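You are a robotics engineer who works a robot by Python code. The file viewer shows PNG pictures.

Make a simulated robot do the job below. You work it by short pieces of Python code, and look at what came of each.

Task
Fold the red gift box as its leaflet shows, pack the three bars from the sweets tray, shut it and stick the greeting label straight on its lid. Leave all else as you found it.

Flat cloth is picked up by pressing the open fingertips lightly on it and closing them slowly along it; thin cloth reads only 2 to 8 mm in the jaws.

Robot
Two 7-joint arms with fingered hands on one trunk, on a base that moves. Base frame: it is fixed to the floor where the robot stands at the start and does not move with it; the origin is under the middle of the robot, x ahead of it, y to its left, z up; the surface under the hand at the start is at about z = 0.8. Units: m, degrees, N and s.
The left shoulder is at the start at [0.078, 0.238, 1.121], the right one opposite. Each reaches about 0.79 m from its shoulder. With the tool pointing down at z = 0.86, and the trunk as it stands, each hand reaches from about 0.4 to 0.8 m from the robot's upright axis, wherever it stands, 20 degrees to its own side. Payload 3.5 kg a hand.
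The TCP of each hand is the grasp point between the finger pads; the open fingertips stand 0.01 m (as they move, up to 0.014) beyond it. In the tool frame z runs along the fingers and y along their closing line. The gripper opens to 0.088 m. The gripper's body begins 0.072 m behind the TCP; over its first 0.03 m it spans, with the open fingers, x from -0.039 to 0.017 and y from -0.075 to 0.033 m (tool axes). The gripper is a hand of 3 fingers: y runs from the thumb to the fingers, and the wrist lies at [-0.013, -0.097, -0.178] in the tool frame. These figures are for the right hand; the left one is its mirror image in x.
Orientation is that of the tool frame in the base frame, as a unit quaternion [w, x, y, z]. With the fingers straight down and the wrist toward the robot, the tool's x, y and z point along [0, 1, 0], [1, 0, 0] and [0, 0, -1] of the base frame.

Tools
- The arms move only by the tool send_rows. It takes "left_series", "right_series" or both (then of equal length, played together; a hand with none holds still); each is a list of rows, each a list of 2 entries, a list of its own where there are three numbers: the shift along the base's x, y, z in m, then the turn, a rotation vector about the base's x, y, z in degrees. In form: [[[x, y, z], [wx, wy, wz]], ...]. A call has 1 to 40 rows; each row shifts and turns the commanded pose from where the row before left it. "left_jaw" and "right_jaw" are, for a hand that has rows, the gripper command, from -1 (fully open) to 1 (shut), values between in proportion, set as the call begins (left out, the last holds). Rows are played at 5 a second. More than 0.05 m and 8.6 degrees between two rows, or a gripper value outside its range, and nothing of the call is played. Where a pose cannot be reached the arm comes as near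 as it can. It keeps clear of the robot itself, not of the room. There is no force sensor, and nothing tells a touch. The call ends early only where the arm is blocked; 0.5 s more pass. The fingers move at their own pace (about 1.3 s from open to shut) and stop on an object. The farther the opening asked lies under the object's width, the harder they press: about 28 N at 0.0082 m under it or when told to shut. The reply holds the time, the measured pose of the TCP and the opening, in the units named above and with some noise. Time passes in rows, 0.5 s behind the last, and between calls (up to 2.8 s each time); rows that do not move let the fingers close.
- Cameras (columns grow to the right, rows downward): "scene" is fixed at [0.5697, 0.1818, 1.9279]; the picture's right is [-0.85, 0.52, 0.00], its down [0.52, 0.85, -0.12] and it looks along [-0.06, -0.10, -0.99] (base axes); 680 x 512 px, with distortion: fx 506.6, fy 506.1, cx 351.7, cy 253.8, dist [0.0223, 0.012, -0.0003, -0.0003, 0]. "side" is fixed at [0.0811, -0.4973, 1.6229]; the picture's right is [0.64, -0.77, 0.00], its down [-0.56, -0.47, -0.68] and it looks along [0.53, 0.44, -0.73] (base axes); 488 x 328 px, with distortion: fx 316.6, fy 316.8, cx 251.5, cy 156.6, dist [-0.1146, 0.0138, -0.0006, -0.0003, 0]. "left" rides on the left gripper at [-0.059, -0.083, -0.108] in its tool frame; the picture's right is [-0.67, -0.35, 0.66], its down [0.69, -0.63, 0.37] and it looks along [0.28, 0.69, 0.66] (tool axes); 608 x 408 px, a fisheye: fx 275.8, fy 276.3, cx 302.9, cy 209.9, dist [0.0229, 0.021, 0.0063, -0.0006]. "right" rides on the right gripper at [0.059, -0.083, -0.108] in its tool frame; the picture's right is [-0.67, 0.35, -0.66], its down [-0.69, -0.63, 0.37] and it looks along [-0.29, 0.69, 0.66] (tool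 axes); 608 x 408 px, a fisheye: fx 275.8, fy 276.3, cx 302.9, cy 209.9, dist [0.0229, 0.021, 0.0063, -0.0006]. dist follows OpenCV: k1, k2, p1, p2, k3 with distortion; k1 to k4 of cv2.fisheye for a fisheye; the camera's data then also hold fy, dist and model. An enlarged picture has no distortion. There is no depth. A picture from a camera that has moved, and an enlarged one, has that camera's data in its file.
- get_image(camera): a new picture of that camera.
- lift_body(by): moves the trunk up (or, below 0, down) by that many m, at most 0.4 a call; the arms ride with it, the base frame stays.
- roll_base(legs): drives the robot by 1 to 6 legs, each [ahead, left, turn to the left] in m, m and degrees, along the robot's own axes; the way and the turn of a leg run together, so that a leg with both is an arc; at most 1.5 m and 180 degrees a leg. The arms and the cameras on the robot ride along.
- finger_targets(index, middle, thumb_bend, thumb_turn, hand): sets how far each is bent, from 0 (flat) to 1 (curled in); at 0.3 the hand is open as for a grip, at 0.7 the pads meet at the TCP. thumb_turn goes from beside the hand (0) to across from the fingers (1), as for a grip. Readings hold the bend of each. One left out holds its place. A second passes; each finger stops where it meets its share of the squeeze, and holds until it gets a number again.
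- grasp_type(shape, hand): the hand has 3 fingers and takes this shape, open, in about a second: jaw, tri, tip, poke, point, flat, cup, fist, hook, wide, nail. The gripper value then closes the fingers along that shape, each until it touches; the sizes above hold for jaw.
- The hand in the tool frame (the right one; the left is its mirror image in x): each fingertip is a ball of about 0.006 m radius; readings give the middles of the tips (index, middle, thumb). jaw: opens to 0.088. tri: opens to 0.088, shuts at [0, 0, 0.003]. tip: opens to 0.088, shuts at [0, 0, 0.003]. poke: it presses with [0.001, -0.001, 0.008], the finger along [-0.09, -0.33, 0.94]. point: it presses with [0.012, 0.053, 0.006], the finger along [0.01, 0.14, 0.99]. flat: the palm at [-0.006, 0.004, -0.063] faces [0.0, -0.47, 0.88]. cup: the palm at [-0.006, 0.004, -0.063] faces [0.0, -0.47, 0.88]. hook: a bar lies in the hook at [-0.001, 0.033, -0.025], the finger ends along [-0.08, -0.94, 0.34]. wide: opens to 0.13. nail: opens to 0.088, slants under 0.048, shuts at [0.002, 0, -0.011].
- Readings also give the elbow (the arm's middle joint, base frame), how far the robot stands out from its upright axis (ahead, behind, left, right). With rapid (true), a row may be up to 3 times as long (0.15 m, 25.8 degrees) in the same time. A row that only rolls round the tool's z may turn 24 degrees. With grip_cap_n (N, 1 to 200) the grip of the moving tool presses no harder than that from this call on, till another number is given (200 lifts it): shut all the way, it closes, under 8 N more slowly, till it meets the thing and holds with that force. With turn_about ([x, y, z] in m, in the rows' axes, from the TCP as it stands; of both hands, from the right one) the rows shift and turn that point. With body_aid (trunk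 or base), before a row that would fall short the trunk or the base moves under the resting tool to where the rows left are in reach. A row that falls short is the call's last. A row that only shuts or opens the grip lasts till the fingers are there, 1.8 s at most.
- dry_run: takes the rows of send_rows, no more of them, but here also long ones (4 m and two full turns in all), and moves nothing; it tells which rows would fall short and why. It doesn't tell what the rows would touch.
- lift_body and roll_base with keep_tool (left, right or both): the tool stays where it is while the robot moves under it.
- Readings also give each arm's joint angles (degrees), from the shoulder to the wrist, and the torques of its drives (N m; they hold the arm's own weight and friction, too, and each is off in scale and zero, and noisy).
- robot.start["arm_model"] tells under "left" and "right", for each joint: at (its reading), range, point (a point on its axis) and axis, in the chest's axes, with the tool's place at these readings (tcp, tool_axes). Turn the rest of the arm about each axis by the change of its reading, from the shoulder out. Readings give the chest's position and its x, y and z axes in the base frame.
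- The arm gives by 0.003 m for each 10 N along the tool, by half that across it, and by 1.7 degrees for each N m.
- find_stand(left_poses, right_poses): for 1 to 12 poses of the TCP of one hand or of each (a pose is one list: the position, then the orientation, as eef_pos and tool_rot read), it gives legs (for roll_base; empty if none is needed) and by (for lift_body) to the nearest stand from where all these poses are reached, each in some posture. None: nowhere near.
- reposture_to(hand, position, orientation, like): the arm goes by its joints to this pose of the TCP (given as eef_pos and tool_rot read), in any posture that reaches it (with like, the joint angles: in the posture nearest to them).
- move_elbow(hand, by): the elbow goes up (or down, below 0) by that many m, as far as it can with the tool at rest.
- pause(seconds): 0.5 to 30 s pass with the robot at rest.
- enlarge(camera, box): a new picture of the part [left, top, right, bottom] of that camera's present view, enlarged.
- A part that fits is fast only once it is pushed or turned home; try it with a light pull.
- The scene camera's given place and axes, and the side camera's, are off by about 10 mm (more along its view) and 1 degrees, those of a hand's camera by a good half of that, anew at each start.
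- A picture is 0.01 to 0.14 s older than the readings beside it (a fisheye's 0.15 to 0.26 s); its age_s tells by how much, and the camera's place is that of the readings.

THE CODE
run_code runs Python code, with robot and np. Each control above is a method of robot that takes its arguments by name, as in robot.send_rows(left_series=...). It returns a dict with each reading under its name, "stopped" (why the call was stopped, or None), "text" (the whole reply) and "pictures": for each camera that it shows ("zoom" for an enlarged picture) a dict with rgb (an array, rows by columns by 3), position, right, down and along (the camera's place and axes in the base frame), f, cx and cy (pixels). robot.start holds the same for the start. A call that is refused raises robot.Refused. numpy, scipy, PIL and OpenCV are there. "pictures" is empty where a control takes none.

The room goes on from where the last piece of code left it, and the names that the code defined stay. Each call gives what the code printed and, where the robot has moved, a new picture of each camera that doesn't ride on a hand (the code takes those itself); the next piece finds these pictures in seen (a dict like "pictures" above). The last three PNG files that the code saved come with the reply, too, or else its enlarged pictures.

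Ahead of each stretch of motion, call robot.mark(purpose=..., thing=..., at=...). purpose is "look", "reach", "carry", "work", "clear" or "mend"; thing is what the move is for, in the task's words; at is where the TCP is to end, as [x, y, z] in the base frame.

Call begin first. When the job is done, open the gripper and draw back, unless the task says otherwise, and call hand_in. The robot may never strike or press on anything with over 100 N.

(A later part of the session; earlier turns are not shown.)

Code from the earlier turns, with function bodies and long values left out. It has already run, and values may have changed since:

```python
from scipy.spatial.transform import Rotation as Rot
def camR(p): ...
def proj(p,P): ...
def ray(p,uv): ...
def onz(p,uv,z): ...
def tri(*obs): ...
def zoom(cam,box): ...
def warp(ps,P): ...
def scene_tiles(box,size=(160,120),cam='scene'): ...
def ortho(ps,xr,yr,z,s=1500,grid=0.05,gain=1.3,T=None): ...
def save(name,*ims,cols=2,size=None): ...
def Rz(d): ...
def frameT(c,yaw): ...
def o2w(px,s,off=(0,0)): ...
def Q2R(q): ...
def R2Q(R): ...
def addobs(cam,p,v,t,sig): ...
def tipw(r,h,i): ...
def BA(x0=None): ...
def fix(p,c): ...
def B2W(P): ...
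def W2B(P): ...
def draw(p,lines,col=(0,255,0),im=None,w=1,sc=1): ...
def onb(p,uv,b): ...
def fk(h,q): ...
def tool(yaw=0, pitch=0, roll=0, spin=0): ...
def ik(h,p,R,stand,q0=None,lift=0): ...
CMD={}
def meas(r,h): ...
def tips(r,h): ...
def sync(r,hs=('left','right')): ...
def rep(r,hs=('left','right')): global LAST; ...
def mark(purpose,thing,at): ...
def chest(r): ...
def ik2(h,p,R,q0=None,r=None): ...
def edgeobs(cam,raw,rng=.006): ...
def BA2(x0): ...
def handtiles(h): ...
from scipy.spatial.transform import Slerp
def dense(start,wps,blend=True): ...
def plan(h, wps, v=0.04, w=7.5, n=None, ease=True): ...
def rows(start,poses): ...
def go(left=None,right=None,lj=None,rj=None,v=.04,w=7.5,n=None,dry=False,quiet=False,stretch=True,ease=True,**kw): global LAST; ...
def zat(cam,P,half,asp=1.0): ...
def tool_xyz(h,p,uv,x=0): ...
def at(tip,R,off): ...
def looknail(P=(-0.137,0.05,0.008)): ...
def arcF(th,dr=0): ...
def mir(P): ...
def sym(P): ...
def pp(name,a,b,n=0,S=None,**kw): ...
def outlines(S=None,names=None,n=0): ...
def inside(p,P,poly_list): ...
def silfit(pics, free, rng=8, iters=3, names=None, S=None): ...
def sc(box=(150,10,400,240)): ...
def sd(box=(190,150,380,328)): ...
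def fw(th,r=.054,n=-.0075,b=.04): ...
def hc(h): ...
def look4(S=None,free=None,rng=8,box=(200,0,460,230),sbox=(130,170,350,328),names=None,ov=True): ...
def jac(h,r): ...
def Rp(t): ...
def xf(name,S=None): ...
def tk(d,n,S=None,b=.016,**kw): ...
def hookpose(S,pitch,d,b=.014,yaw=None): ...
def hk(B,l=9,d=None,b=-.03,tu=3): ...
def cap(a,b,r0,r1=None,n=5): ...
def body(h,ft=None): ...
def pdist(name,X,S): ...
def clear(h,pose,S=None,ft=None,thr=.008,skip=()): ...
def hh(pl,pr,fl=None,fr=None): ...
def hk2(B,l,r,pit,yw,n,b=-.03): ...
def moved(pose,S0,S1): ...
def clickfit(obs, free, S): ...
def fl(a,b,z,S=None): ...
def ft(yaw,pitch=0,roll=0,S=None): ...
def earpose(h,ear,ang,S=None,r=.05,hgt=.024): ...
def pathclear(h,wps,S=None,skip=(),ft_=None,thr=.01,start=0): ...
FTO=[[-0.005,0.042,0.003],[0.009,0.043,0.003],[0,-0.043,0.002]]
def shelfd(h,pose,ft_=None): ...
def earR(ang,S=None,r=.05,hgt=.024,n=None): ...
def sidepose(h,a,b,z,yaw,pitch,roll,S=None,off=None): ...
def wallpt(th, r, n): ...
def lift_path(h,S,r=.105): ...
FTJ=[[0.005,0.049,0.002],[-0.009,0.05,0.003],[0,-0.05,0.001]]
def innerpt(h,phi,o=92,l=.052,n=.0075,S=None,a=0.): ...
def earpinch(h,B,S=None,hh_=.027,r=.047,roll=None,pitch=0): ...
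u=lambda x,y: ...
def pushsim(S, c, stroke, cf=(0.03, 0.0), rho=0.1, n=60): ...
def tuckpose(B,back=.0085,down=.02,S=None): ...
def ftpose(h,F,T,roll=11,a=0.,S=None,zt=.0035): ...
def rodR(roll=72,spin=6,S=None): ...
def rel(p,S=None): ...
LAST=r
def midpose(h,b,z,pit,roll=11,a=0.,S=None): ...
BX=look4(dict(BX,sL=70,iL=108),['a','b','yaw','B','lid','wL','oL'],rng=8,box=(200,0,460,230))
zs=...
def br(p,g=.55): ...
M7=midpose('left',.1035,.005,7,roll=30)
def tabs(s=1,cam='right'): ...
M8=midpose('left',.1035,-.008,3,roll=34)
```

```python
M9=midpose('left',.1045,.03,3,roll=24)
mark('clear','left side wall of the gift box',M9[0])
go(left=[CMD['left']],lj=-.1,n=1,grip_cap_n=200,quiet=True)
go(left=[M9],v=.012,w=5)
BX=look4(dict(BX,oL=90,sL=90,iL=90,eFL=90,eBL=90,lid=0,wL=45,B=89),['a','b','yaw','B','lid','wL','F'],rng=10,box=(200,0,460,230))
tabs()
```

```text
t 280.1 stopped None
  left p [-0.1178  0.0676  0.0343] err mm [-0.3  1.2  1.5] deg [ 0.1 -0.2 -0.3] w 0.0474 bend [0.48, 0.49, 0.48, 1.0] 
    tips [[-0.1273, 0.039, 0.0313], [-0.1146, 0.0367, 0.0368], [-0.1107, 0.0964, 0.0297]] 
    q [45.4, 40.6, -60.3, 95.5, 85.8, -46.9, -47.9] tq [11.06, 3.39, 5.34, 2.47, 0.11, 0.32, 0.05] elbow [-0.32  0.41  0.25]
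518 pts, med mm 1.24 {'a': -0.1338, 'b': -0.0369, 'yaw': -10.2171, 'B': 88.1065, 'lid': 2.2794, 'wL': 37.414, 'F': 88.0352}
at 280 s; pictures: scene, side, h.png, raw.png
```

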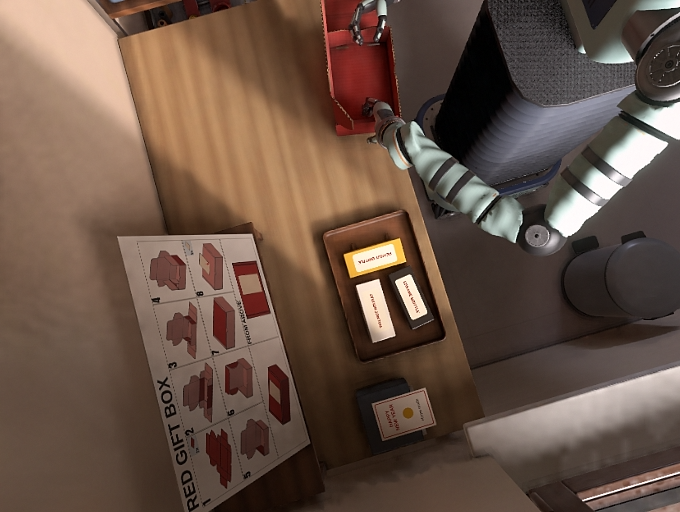

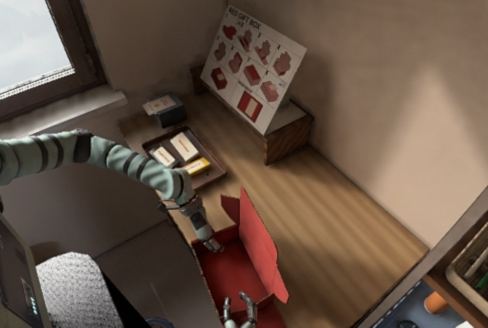

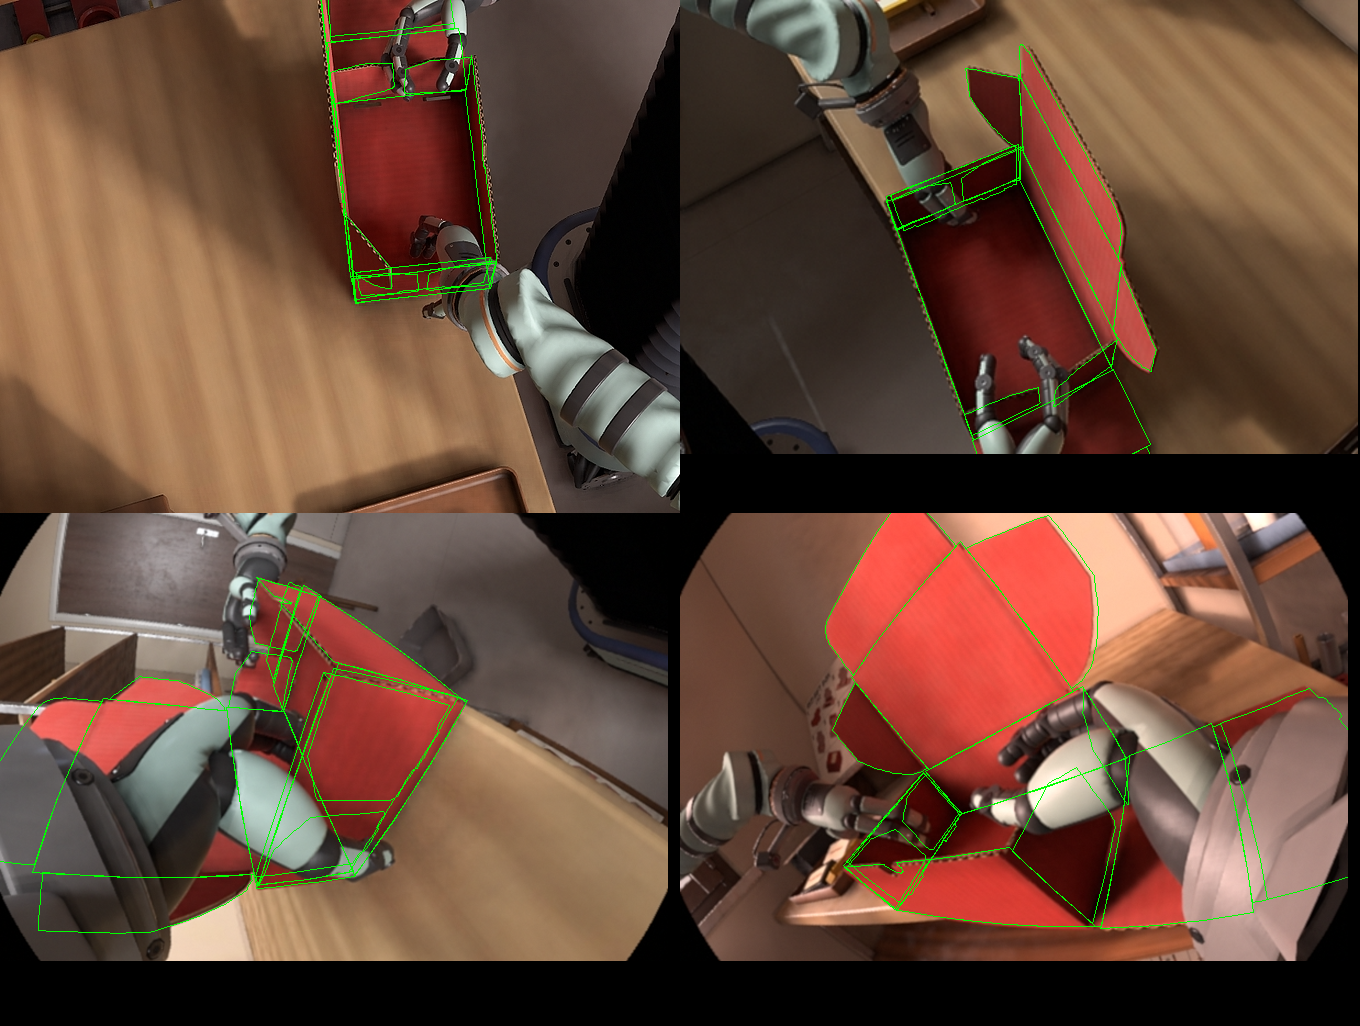

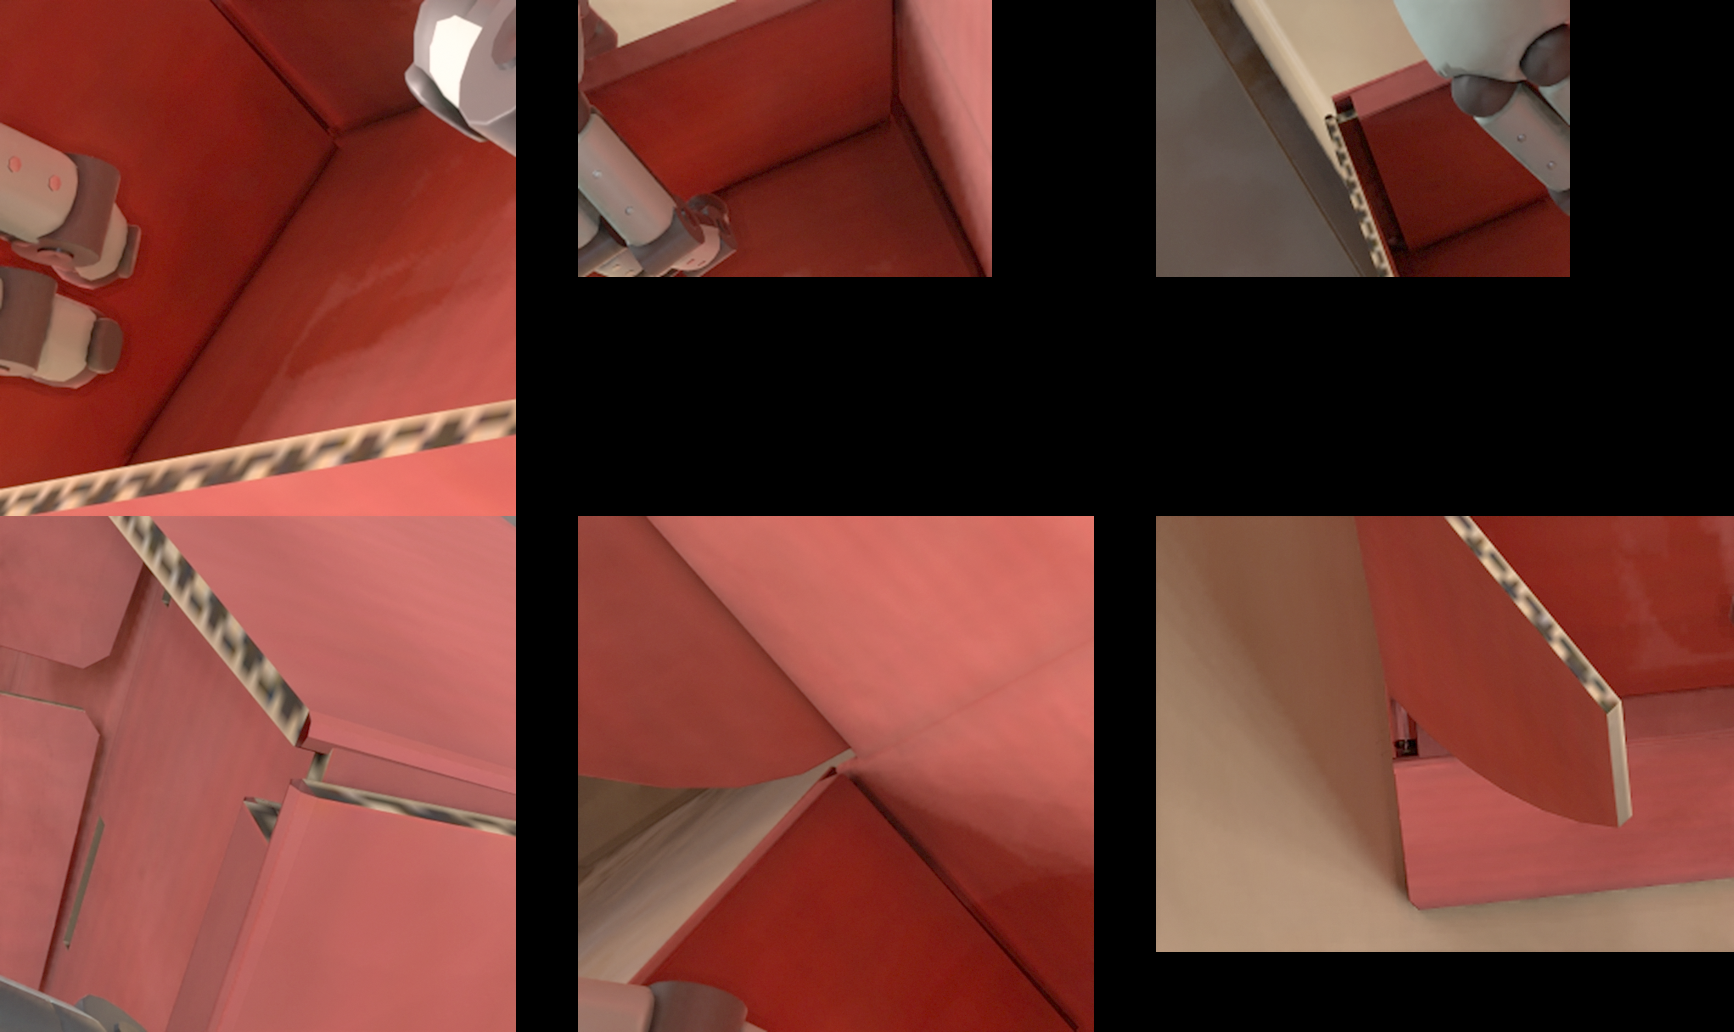

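```python
T=dict(BX,a=-.100,b=-.025,yaw=-12)
H0=midpose('left',.1055,.03,0,roll=18); H1=midpose('left',.1055,.03,0,roll=18,S=T)
RPth=lift_path('right',T,r=.108); s0=RPth[0][0]
SB=(s0[0]+Rz(T['yaw'])@[-.04,0,.05],s0[1])
c=CMD['right']; mid=Slerp([0,1],Rot.from_matrix([c[1],SB[1]]))
Rw=[(fl(-.035,-.15,.12),mid(.25).as_matrix()),(fl(-.07,-.23,.10),mid(.7).as_matrix()),SB]
sv=CMD['right']; CMD['right']=(c[0]+[0,0,.035],c[1])
pathclear('right',Rw,ft_=FTJ,thr=.015); pathclear('right',Rw,S=T,ft_=FTJ,thr=.015); CMD['right']=sv
go(left=[H0,H1],right=[(c[0]+[0,0,.035],c[1])]+Rw+[p for p,t in RPth],dry=True)
for x in [(fl(0,.03,.012,T),ft(-78,0,12,S=T)),(fl(-.005,.03,.012,T),ft(-85,0,12,S=T))]: print(clear('left',x,T,thr=.02,ft=FTO,skip=('floor',)))
```

```text
right 36 steps: clear
right 36 steps: clear
28 rows: every row is in reach
thumb-iL:20
thumb-iL:18
at 280 s; pictures: scene, side
```

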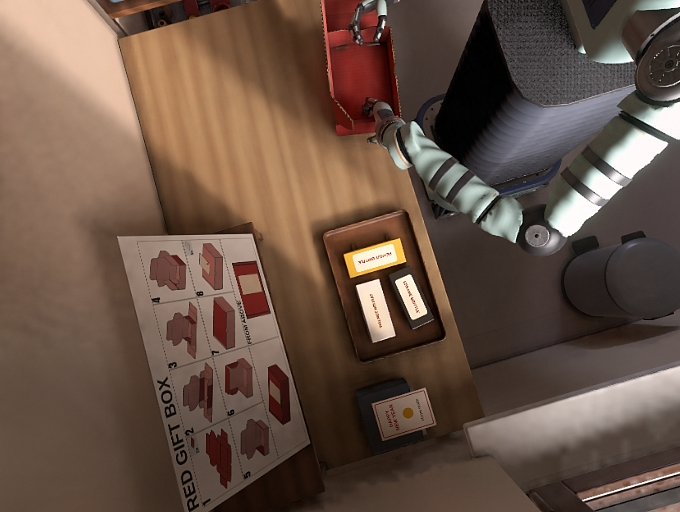

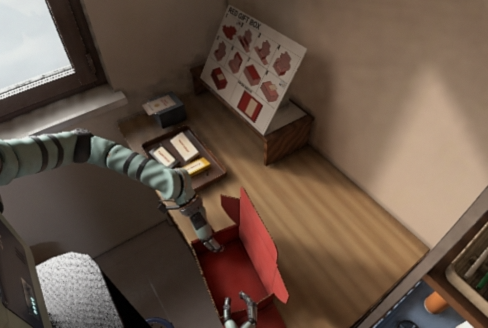

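```python
mark('reach','left side wall of the gift box (as a handle)',H0[0])
go(left=[H0],lj=1,grip_cap_n=16,n=4,quiet=True)
mark('clear','right corner flaps of the gift box',c[0]+[0,0,.035])
go(right=[(c[0]+[0,0,.012],c[1],.006),(c[0]+[0,0,.035],c[1])],v=.02,quiet=True)
mark('carry','gift box (further onto the table)',H1[0])
go(left=[H1],right=Rw,rj=-.75,v=.03)
BX=look4(dict(T,B=85,F=85),['a','b','yaw','B','lid','wL','F','eBR','eFR'],rng=12,box=(200,0,460,230))
```

```text
t 287.9 stopped None
  left p [-0.0814  0.0763  0.0331] err mm [-1.4 -2.3  0.1] deg [ 0.3  0.5 -0.3] w 0.0024 bend [0.69, 0.69, 0.68, 1.0] 
    tips [[-0.0841, 0.07, 0.0295], [-0.0734, 0.067, 0.032], [-0.0788, 0.0859, 0.0309]] 
    q [52.1, 37.1, -60.4, 82.9, 100.1, -56.1, -53.1] tq [12.06, 4.31, 5.28, 2.26, 0.07, 0.28, 0.05] elbow [-0.3   0.38  0.26]
  right p [-0.2554 -0.2614  0.0237] err mm [-0.3 -1.9 -0.7] deg [-0.3 -0.2 -0.3] w 0.0774 bend [0.35, 0.35, 0.36, 0.98] 
    tips [[-0.2472, -0.2181, 0.0175], [-0.2373, -0.2191, 0.0273], [-0.2634, -0.3051, 0.0218]] 
    q [-26.4, 28.2, 1.4, 125.9, 72.8, -54.9, -81.8] tq [-2.01, 2.84, 2.92, 6.06, 0.12, 0.21, -0.11] elbow [-0.67 -0.36  0.18]
481 pts, med mm 1.33 {'a': -0.0964, 'b': -0.0258, 'yaw': -11.1683, 'B': 89.8608, 'lid': 0.8602, 'wL': 364.2749, 'F': 86.9379, 'eBR': 80.3555, 'eFR': 79.9901}
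at 288 s; pictures: scene, side, h.png
```

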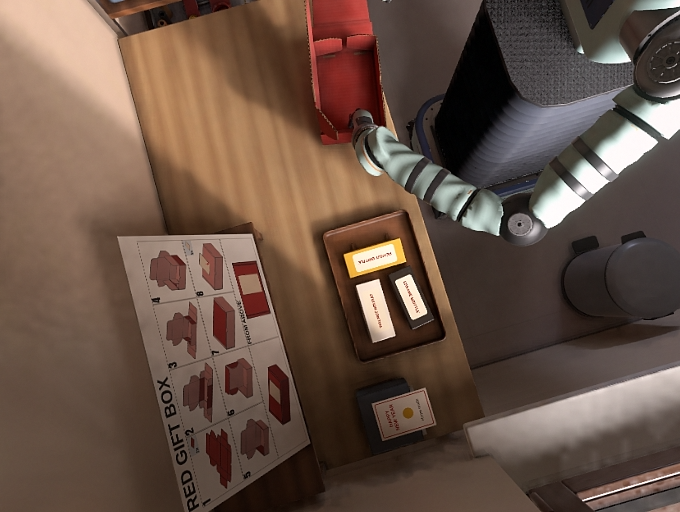

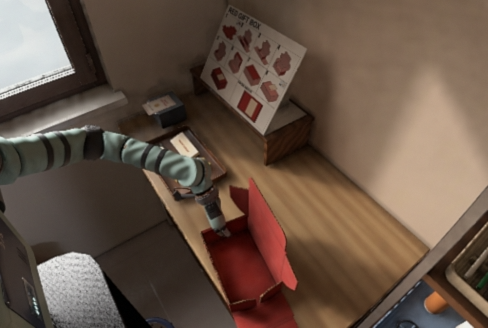

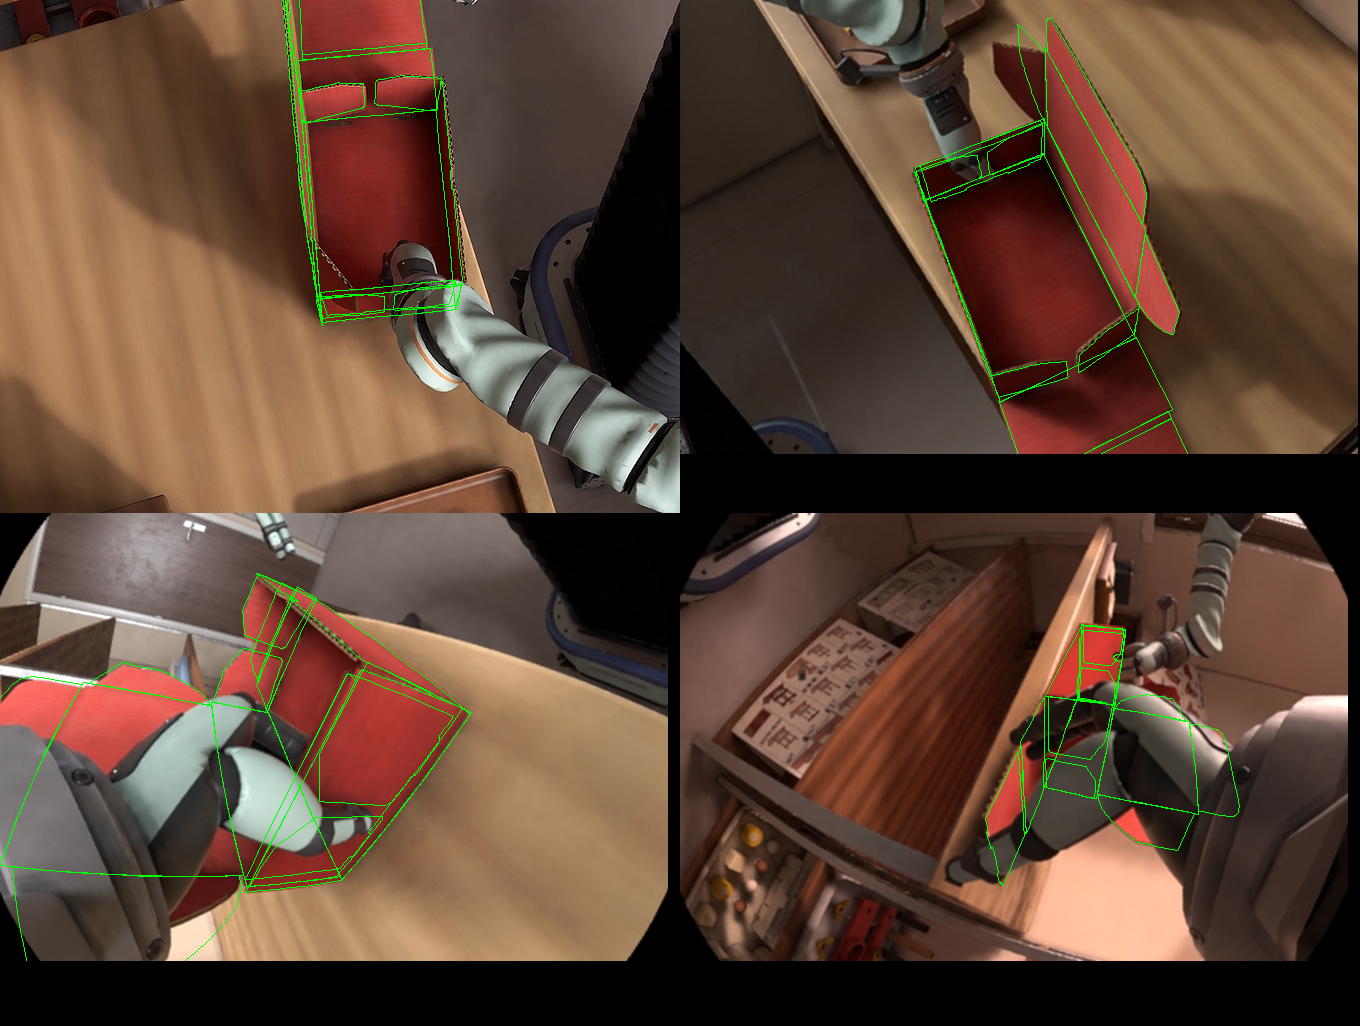

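```python
BX.update(wL=37)
LPn=(fl(-.002,.03,.004),ft(-85,0,9))
Lw=[(CMD['left'][0]+[0,0,.002],CMD['left'][1],.001),midpose('left',.105,.095,0,roll=16),(fl(-.004,.05,.095),ft(-86,0,12)),(fl(-.003,.03,.06),LPn[1]),(LPn[0]+[0,0,.014],LPn[1]),(LPn[0],LPn[1],.006)]
pathclear('left',Lw[:-1],ft_=FTO,skip=('floor',),thr=.012)
mark('reach','gift box floor (pin it)',LPn[0])
go(left=Lw,lj=-.75,grip_cap_n=200,v=.03)
BX=look4(BX,['a','b','yaw','B','lid','F','eBR','eFR','wR'],rng=6,box=(200,0,460,230))
```

```text
left 26 steps: wrist-wL:11@25 thumb-table:10@25 f0-table:8@25 f1-table:10@25
t 292.2 stopped None
  left p [-0.0926  0.0041  0.0109] err mm [-0.   0.1  6.9] deg [-0.7 -0.  -0.1] w 0.0771 bend [0.35, 0.35, 0.34, 0.98] 
    tips [[-0.102, -0.0405, 0.0077], [-0.0881, -0.041, 0.0096], [-0.0872, 0.05, 0.0071]] 
    q [56.2, 24.3, -64.4, 71.6, 97.8, -55.9, -41.2] tq [5.57, 2.05, 0.03, -0.87, -0.97, -0.9, -0.13] elbow [-0.28  0.32  0.25]
322 pts, med mm 0.56 {'a': -0.0983, 'b': -0.0259, 'yaw': -10.8684, 'B': 88.5299, 'lid': 2.0625, 'F': 88.4394, 'eBR': 80.8047, 'eFR': 81.2115, 'wR': 2.4908}
at 292 s; pictures: scene, side, h.png
```

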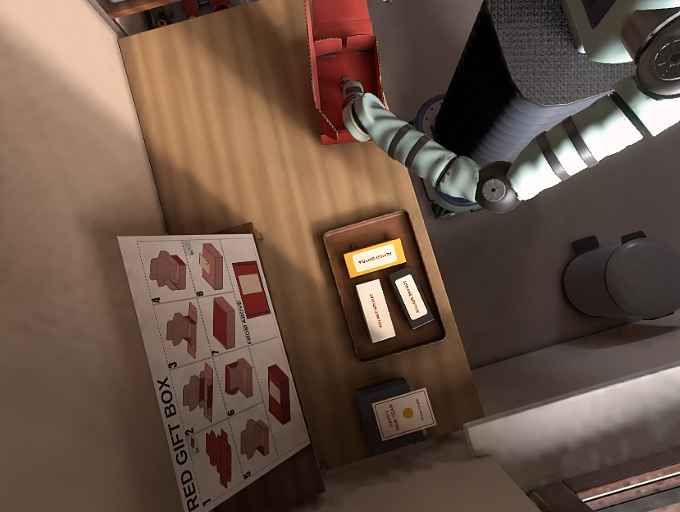

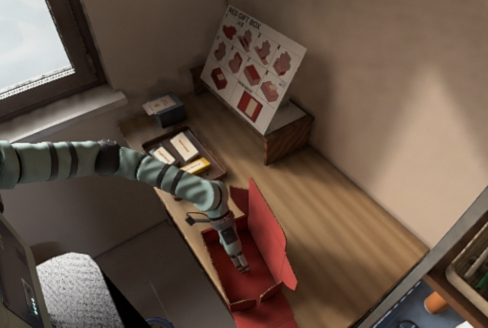

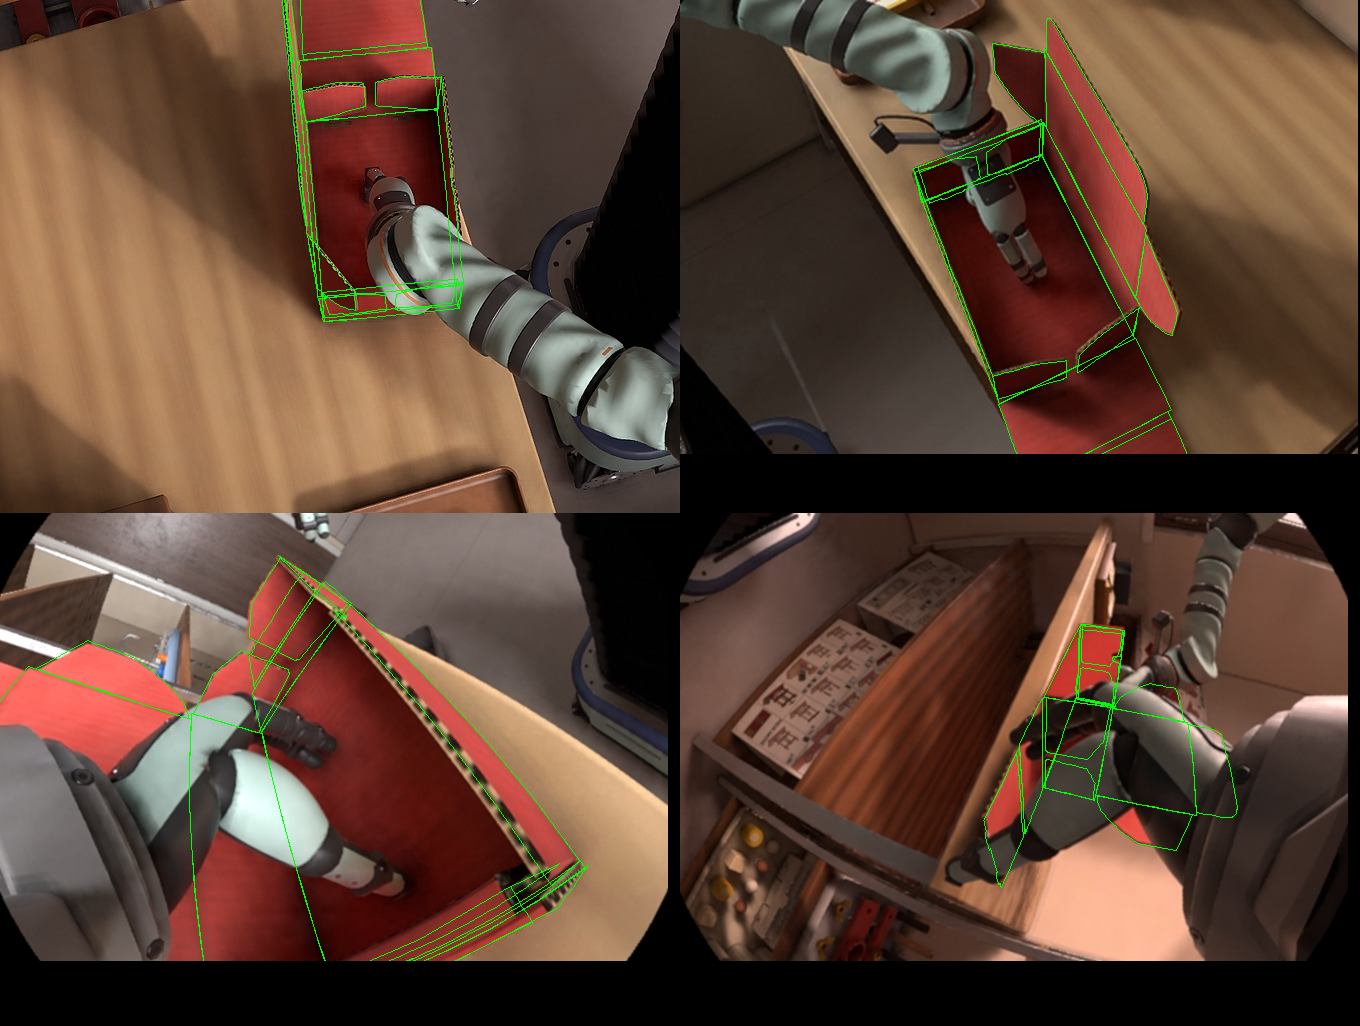

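```python
def lift2(h,S):
    out=[]
    for th,r,n,a,pit,ro in [(0,.12,.025,-.054,0,42),(10,.12,.022,-.053,0,40),(25,.117,.02,-.051,2,36),(45,.114,.016,-.049,6,30),(65,.114,.011,-.04,12,23)]:
        b,z=wallpt(th,r,n); out.append(sidepose(h,a,b,z,90,pit,ro,S=S))
    return out
RPth=lift2('right',BX); s0=RPth[0]; Y=Rz(BX['yaw'])
Rw=[(s0[0]+Y@[-.03,0,.015],s0[1]),(s0[0]+Y@[-.022,0,-.002],s0[1]),(s0[0]+Y@[-.01,0,-.003],s0[1]),(s0[0]+[0,0,-.001],s0[1])]
pathclear('right',Rw,thr=.015)
W2=[sidepose('right',a,b,z,90,pit,ro) for a,b,z,pit,ro in [(-.018,.128,.116,21,16),(0,.097,.12,29,12),(0,.069,.117,36,11)]]
sv=CMD['right']; CMD['right']=s0; pathclear('right',RPth+W2,skip=('oR','sR','iR'),thr=.02); CMD['right']=sv
print(hh(meas(LAST,'left'),W2[-1]))
if go(right=Rw+RPth+W2,dry=True):
    mark('reach','right side wall of the gift box',s0[0]); go(right=Rw,v=.014)
    mark('work','right side wall of the gift box',RPth[-1][0]); go(right=RPth[1:],v=.015)
    BX=look4(dict(BX,oR=72),['a','b','yaw','oR','sR'],rng=14,box=(200,0,460,230))
```

```text
right 11 steps: f1-iR:-2@10 f1-table:10@10
right 33 steps: f0-table:19@3 f1-table:9@2
(np.float64(0.068), 'palm-f0')
11 rows: every row is in reach
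t 294.9 stopped None
  right p [-0.2119 -0.2836 -0.027 ] err mm [-1.2 -0.7  0.6] deg [-0.  -0.4 -0.1] w 0.0774 bend [0.35, 0.35, 0.36, 0.98] 
    tips [[-0.2046, -0.2401, -0.033], [-0.1947, -0.2409, -0.0232], [-0.2188, -0.3275, -0.0292]] 
    q [-16.9, 29.2, -0.2, 108.8, 80.7, -51.4, -94.0] tq [-0.57, 3.14, 3.3, 5.95, 0.15, 0.27, -0.11] elbow [-0.62 -0.37  0.16]
t 297.6 stopped None
  right p [-0.1823 -0.2268  0.0918] err mm [-0.2 -1.7  0.7] deg [-0.4 -0.  -0.2] w 0.078 bend [0.35, 0.35, 0.36, 0.98] 
    tips [[-0.1805, -0.1824, 0.0947], [-0.1672, -0.1846, 0.1004], [-0.1863, -0.2698, 0.0812]] 
    q [0.2, 45.9, -4.2, 117.2, 99.7, -71.4, -52.8] tq [3.26, 5.27, 4.72, 5.33, 0.33, 0.39, -0.12] elbow [-0.53 -0.44  0.2 ]
469 pts, med mm 1.83 {'a': -0.0961, 'b': -0.0264, 'yaw': -11.0991, 'oR': 70.1462, 'sR': 3.5893}
at 298 s; pictures: scene, side, h.png
```

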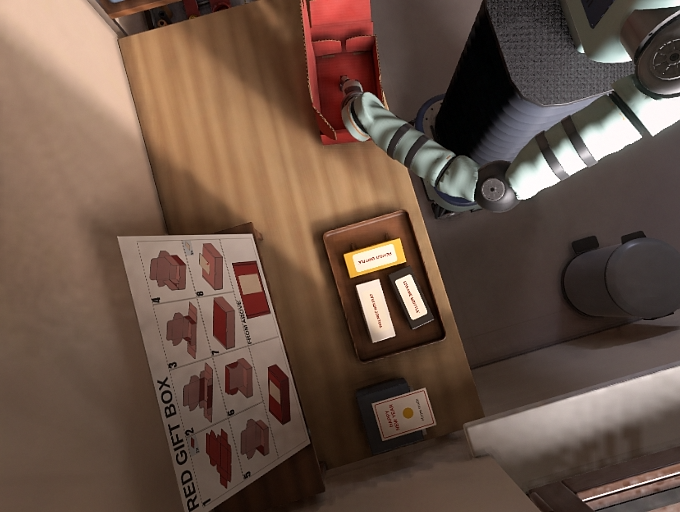

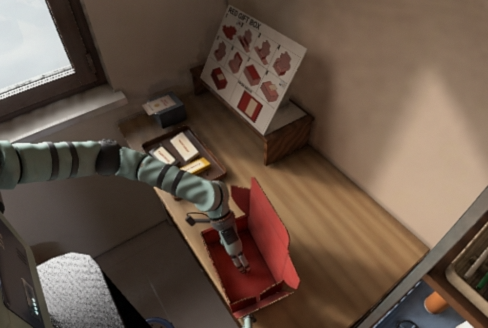

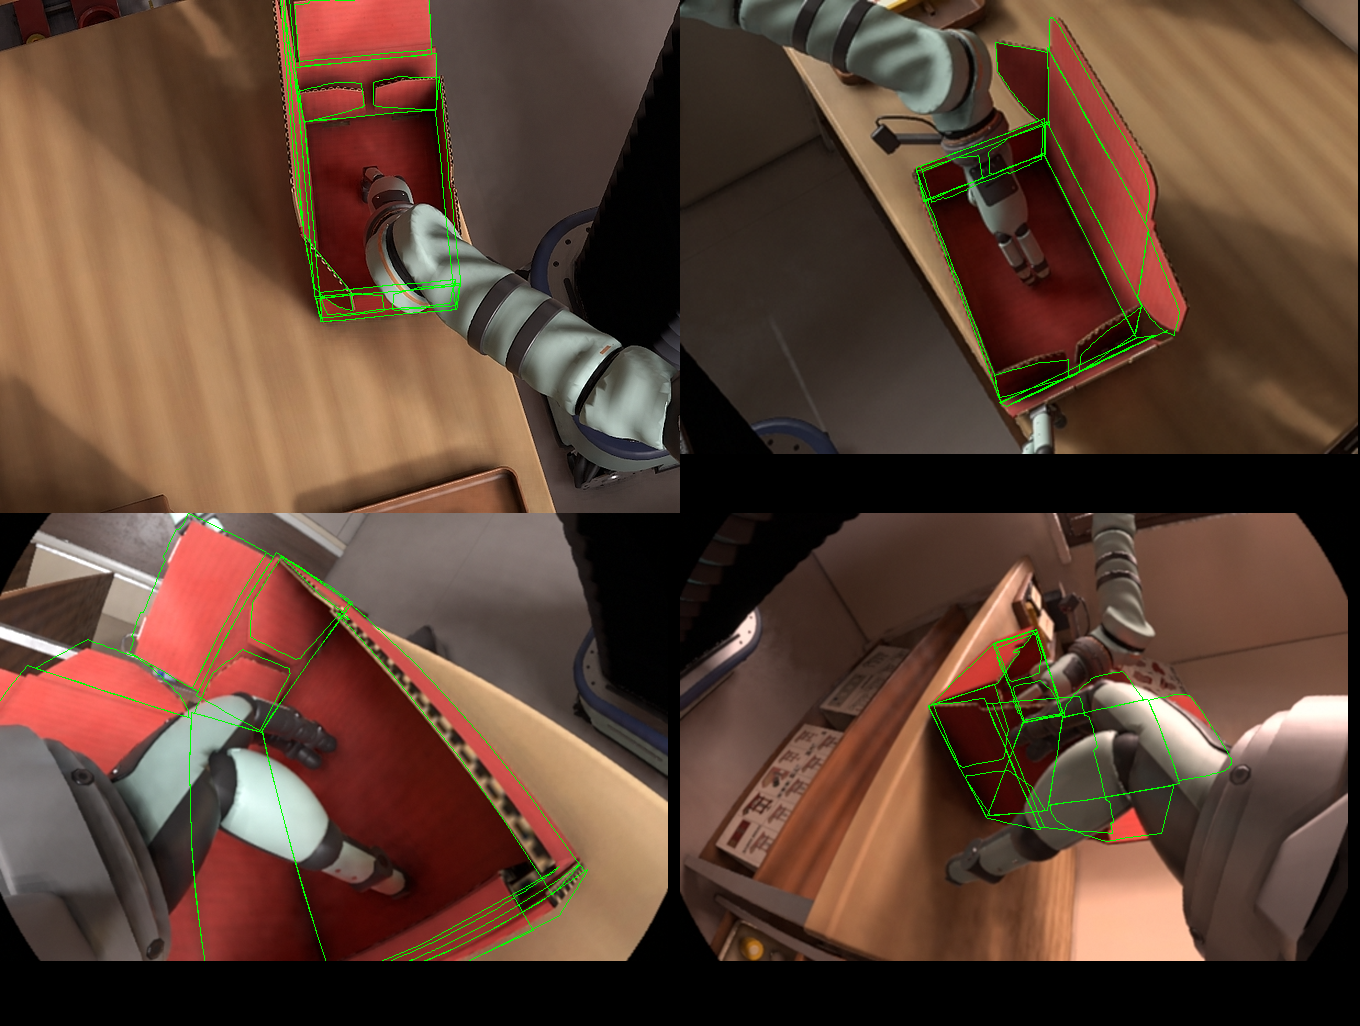

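```python
BX=look4(dict(BX,a=-.0983,b=-.0259,yaw=-10.87,lid=-1,sR=0),['a','b','yaw','oR','lid','wR'],rng=7,box=(200,0,460,230))
P=pp('iR',.063,-.25); print(rel(P))
zs=[zat('left',P,28),zat('side',P,12),zat('right',P,40)]
save('raw.png',*[br(p,.7) for p in zs],cols=3,size=.85)
```

```text
361 pts, med mm 0.78 {'a': -0.0968, 'b': -0.0263, 'yaw': -10.6956, 'oR': 69.9589, 'lid': 0.2991, 'wR': -0.6169}
[ 0.063  -0.1571  0.1343]
at 298 s; pictures: h.png, raw.png
```

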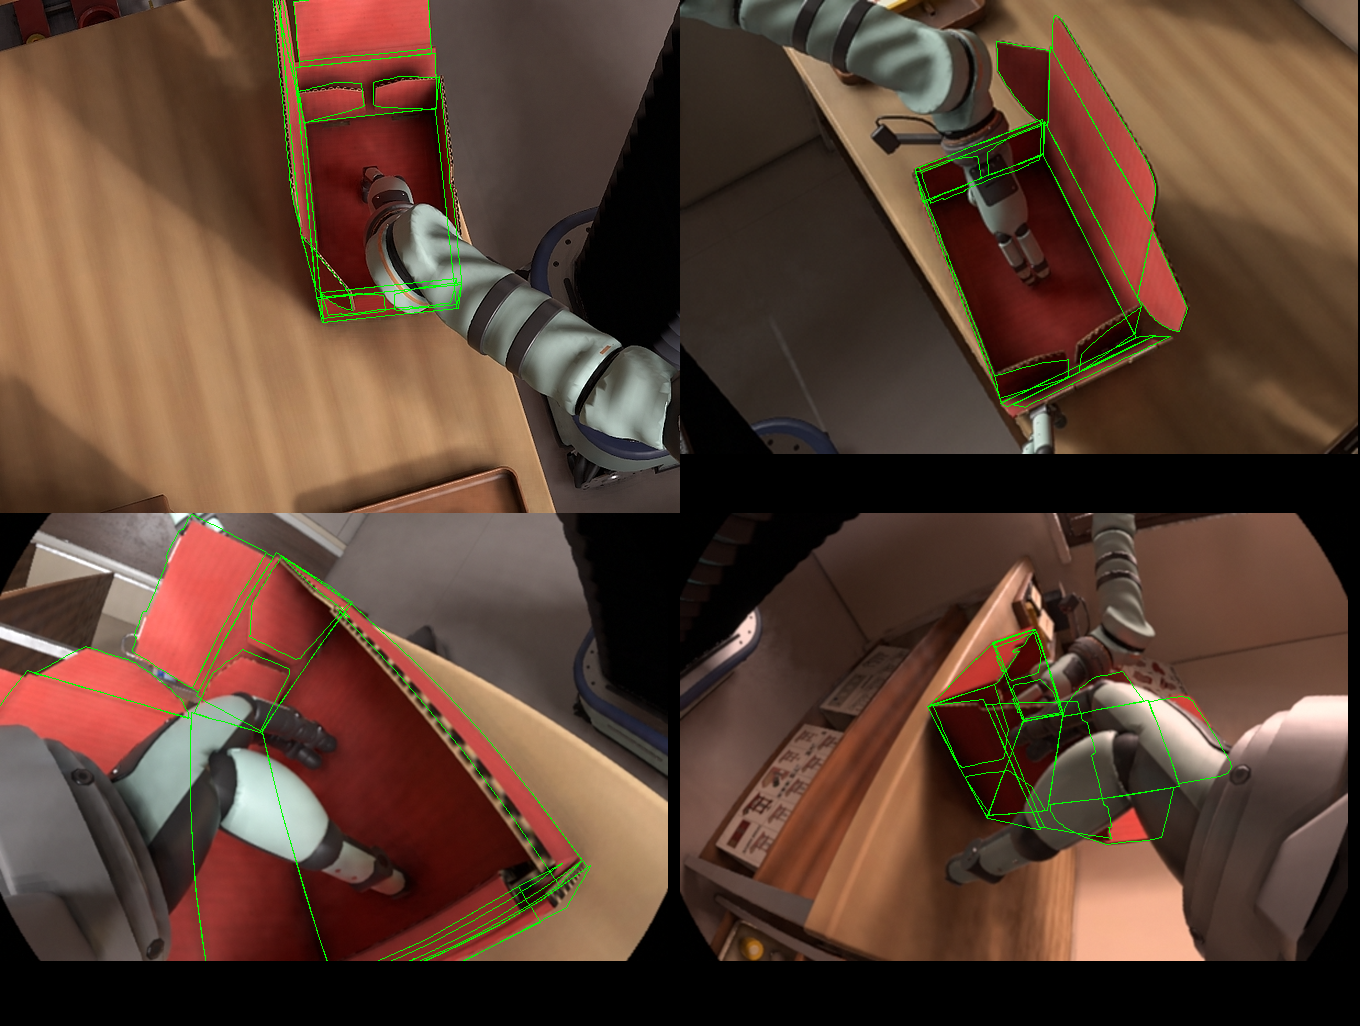

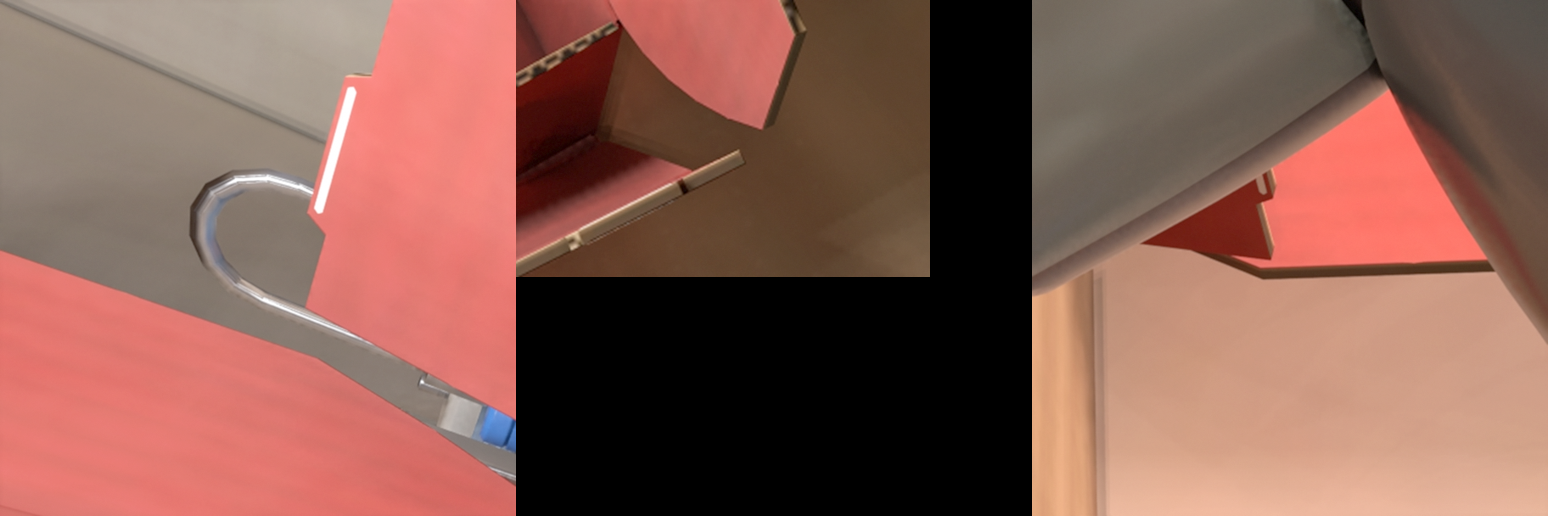

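```python
mark('work','right side wall of the gift box',W2[-1][0])
go(right=W2,v=.011,w=5)
BX.update(oR=90,iR=42)
look4()
```

```text
t 300.5 stopped None
  right p [-0.1238 -0.1326  0.0933] err mm [-2.1 -2.   1.4] deg [ 0.1 -0.1 -0.3] w 0.0772 bend [0.33, 0.35, 0.36, 0.98] 
    tips [[-0.1258, -0.0919, 0.1164], [-0.112, -0.0965, 0.1189], [-0.1254, -0.1673, 0.0655]] 
    q [16.2, 32.6, -10.9, 92.7, 122.8, -75.2, -63.3] tq [5.32, 3.59, 3.56, 5.38, 0.1, 0.19, -0.06] elbow [-0.44 -0.37  0.17]
at 300 s; pictures: scene, side, h.png
```

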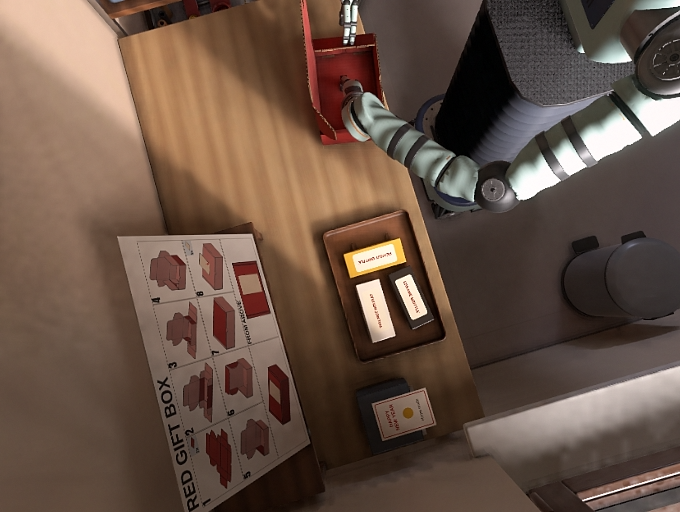

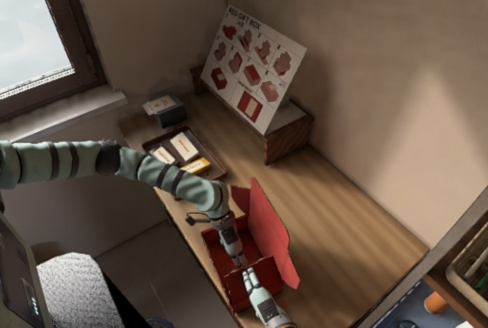

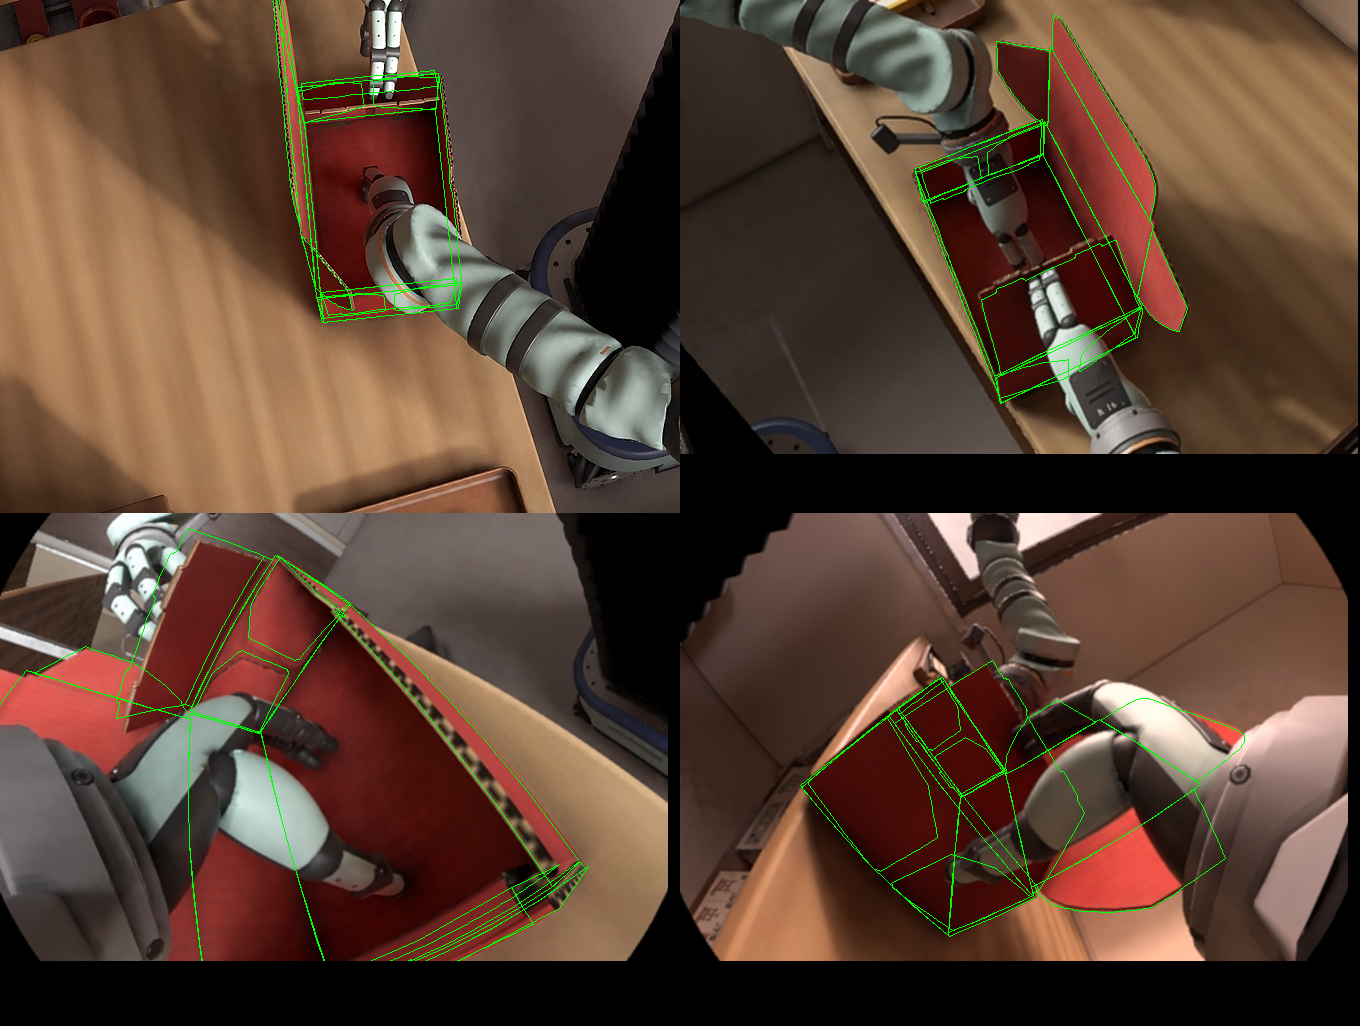

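```python
W3=[ftpose('right',F,T)[0] for F,T in (((.065,.105),(.122,.069)),((.056,.094),(.1168,.065)),((.055,.082),(.1175,.0555)),((.0535,.064),(.1178,.044)))]+[midpose('right',.0894,.042,10)]
for w_ in W3: print(np.round(w_[0],3), hh(CMD['left'],w_), ik2('right',*w_))
go(right=W3,v=.007,w=4,dry=True)
for w_ in (midpose('right',.097,.031,-2),midpose('right',.1045,.0235,-6),midpose('right',.1035,-.008,3,roll=34)): print(hh(CMD['left'],w_), ik2('right',*w_))
S=silfit([sc((200,0,460,230)),sd((130,170,350,328)),hc('left'),hc('right')],['a','b','yaw','iR','sR'],rng=8,S=dict(BX))
print({k:round(v,4) for k,v in S.items()})
save('raw.png',br(zat('left',fl(.066,-.09,.09),30)),br(zat('left',fl(-.066,-.09,.09),30)),br(zat('scene',fl(0,-.09,.09),12)),br(zat('side',fl(0,-.09,.09),12)),cols=2)
```

```text
[-0.116 -0.12   0.09 ] (np.float64(0.054), 'palm-f0') (array([ 19.,  32., -14.,  92., 117., -74., -60.]), 0.0, array([-0.43, -0.37,  0.17]), array([-0.16, -0.29,  0.19]))
[-0.115 -0.112  0.082] (np.float64(0.041), 'palm-f0') (array([ 20.,  33., -17.,  95., 108., -72., -52.]), 0.0, array([-0.42, -0.37,  0.17]), array([-0.16, -0.27,  0.2 ]))
[-0.115 -0.112  0.072] (np.float64(0.037), 'palm-f0') (array([ 21.,  32., -18.,  95., 105., -72., -51.]), 0.0, array([-0.42, -0.37,  0.17]), array([-0.16, -0.27,  0.2 ]))
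[-0.114 -0.111  0.057] (np.float64(0.027), 'f0-f0') (array([ 21.,  31., -19.,  95.,  97., -73., -46.]), 0.0, array([-0.42, -0.36,  0.17]), array([-0.16, -0.25,  0.2 ]))
[-0.115 -0.114  0.045] (np.float64(0.017), 'f0-f0') (array([ 22.,  31., -21.,  96.,  89., -77., -38.]), 0.0, array([-0.41, -0.36,  0.17]), array([-0.16, -0.24,  0.2 ]))
10 rows: every row is in reach
(np.float64(0.016), 'f0-f0') (array([ 25.,  29., -24.,  98.,  79., -85., -26.]), 0.0, array([-0.4 , -0.35,  0.17]), array([-0.16, -0.21,  0.21]))
(np.float64(0.019), 'f0-f0') (array([ 25.,  29., -25.,  98.,  77., -88., -23.]), 0.0, array([-0.4 , -0.34,  0.17]), array([-0.16, -0.2 ,  0.21]))
(np.float64(0.019), 'f0-f1') (array([  7.,  18., -15., 101.,  60., -63., -61.]), 0.0, array([-0.5 , -0.3 ,  0.13]), array([-0.22, -0.22,  0.14]))
424 pts, med mm 0.77 {'a': -0.0971, 'b': -0.027, 'yaw': -10.8109, 'iR': 58.4611, 'sR': 31.7655}
{'F': 88.4394, 'B': 88.5299, 'lid': 0.2991, 'tuck': 0, 'eFL': 90, 'eBL': 90, 'wL': 37, 'oL': 90, 'sL': 90, 'iL': 90, 'eFR': 81.2115, 'eBR': 80.8047, 'wR': -0.6169, 'oR': 90, 'sR': 31.7655, 'iR': 58.4611, 'a': -0.0971, 'b': -0.027, 'yaw': -10.8109, 'tilt': 0}
at 300 s; pictures: scene, side, raw.png
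```

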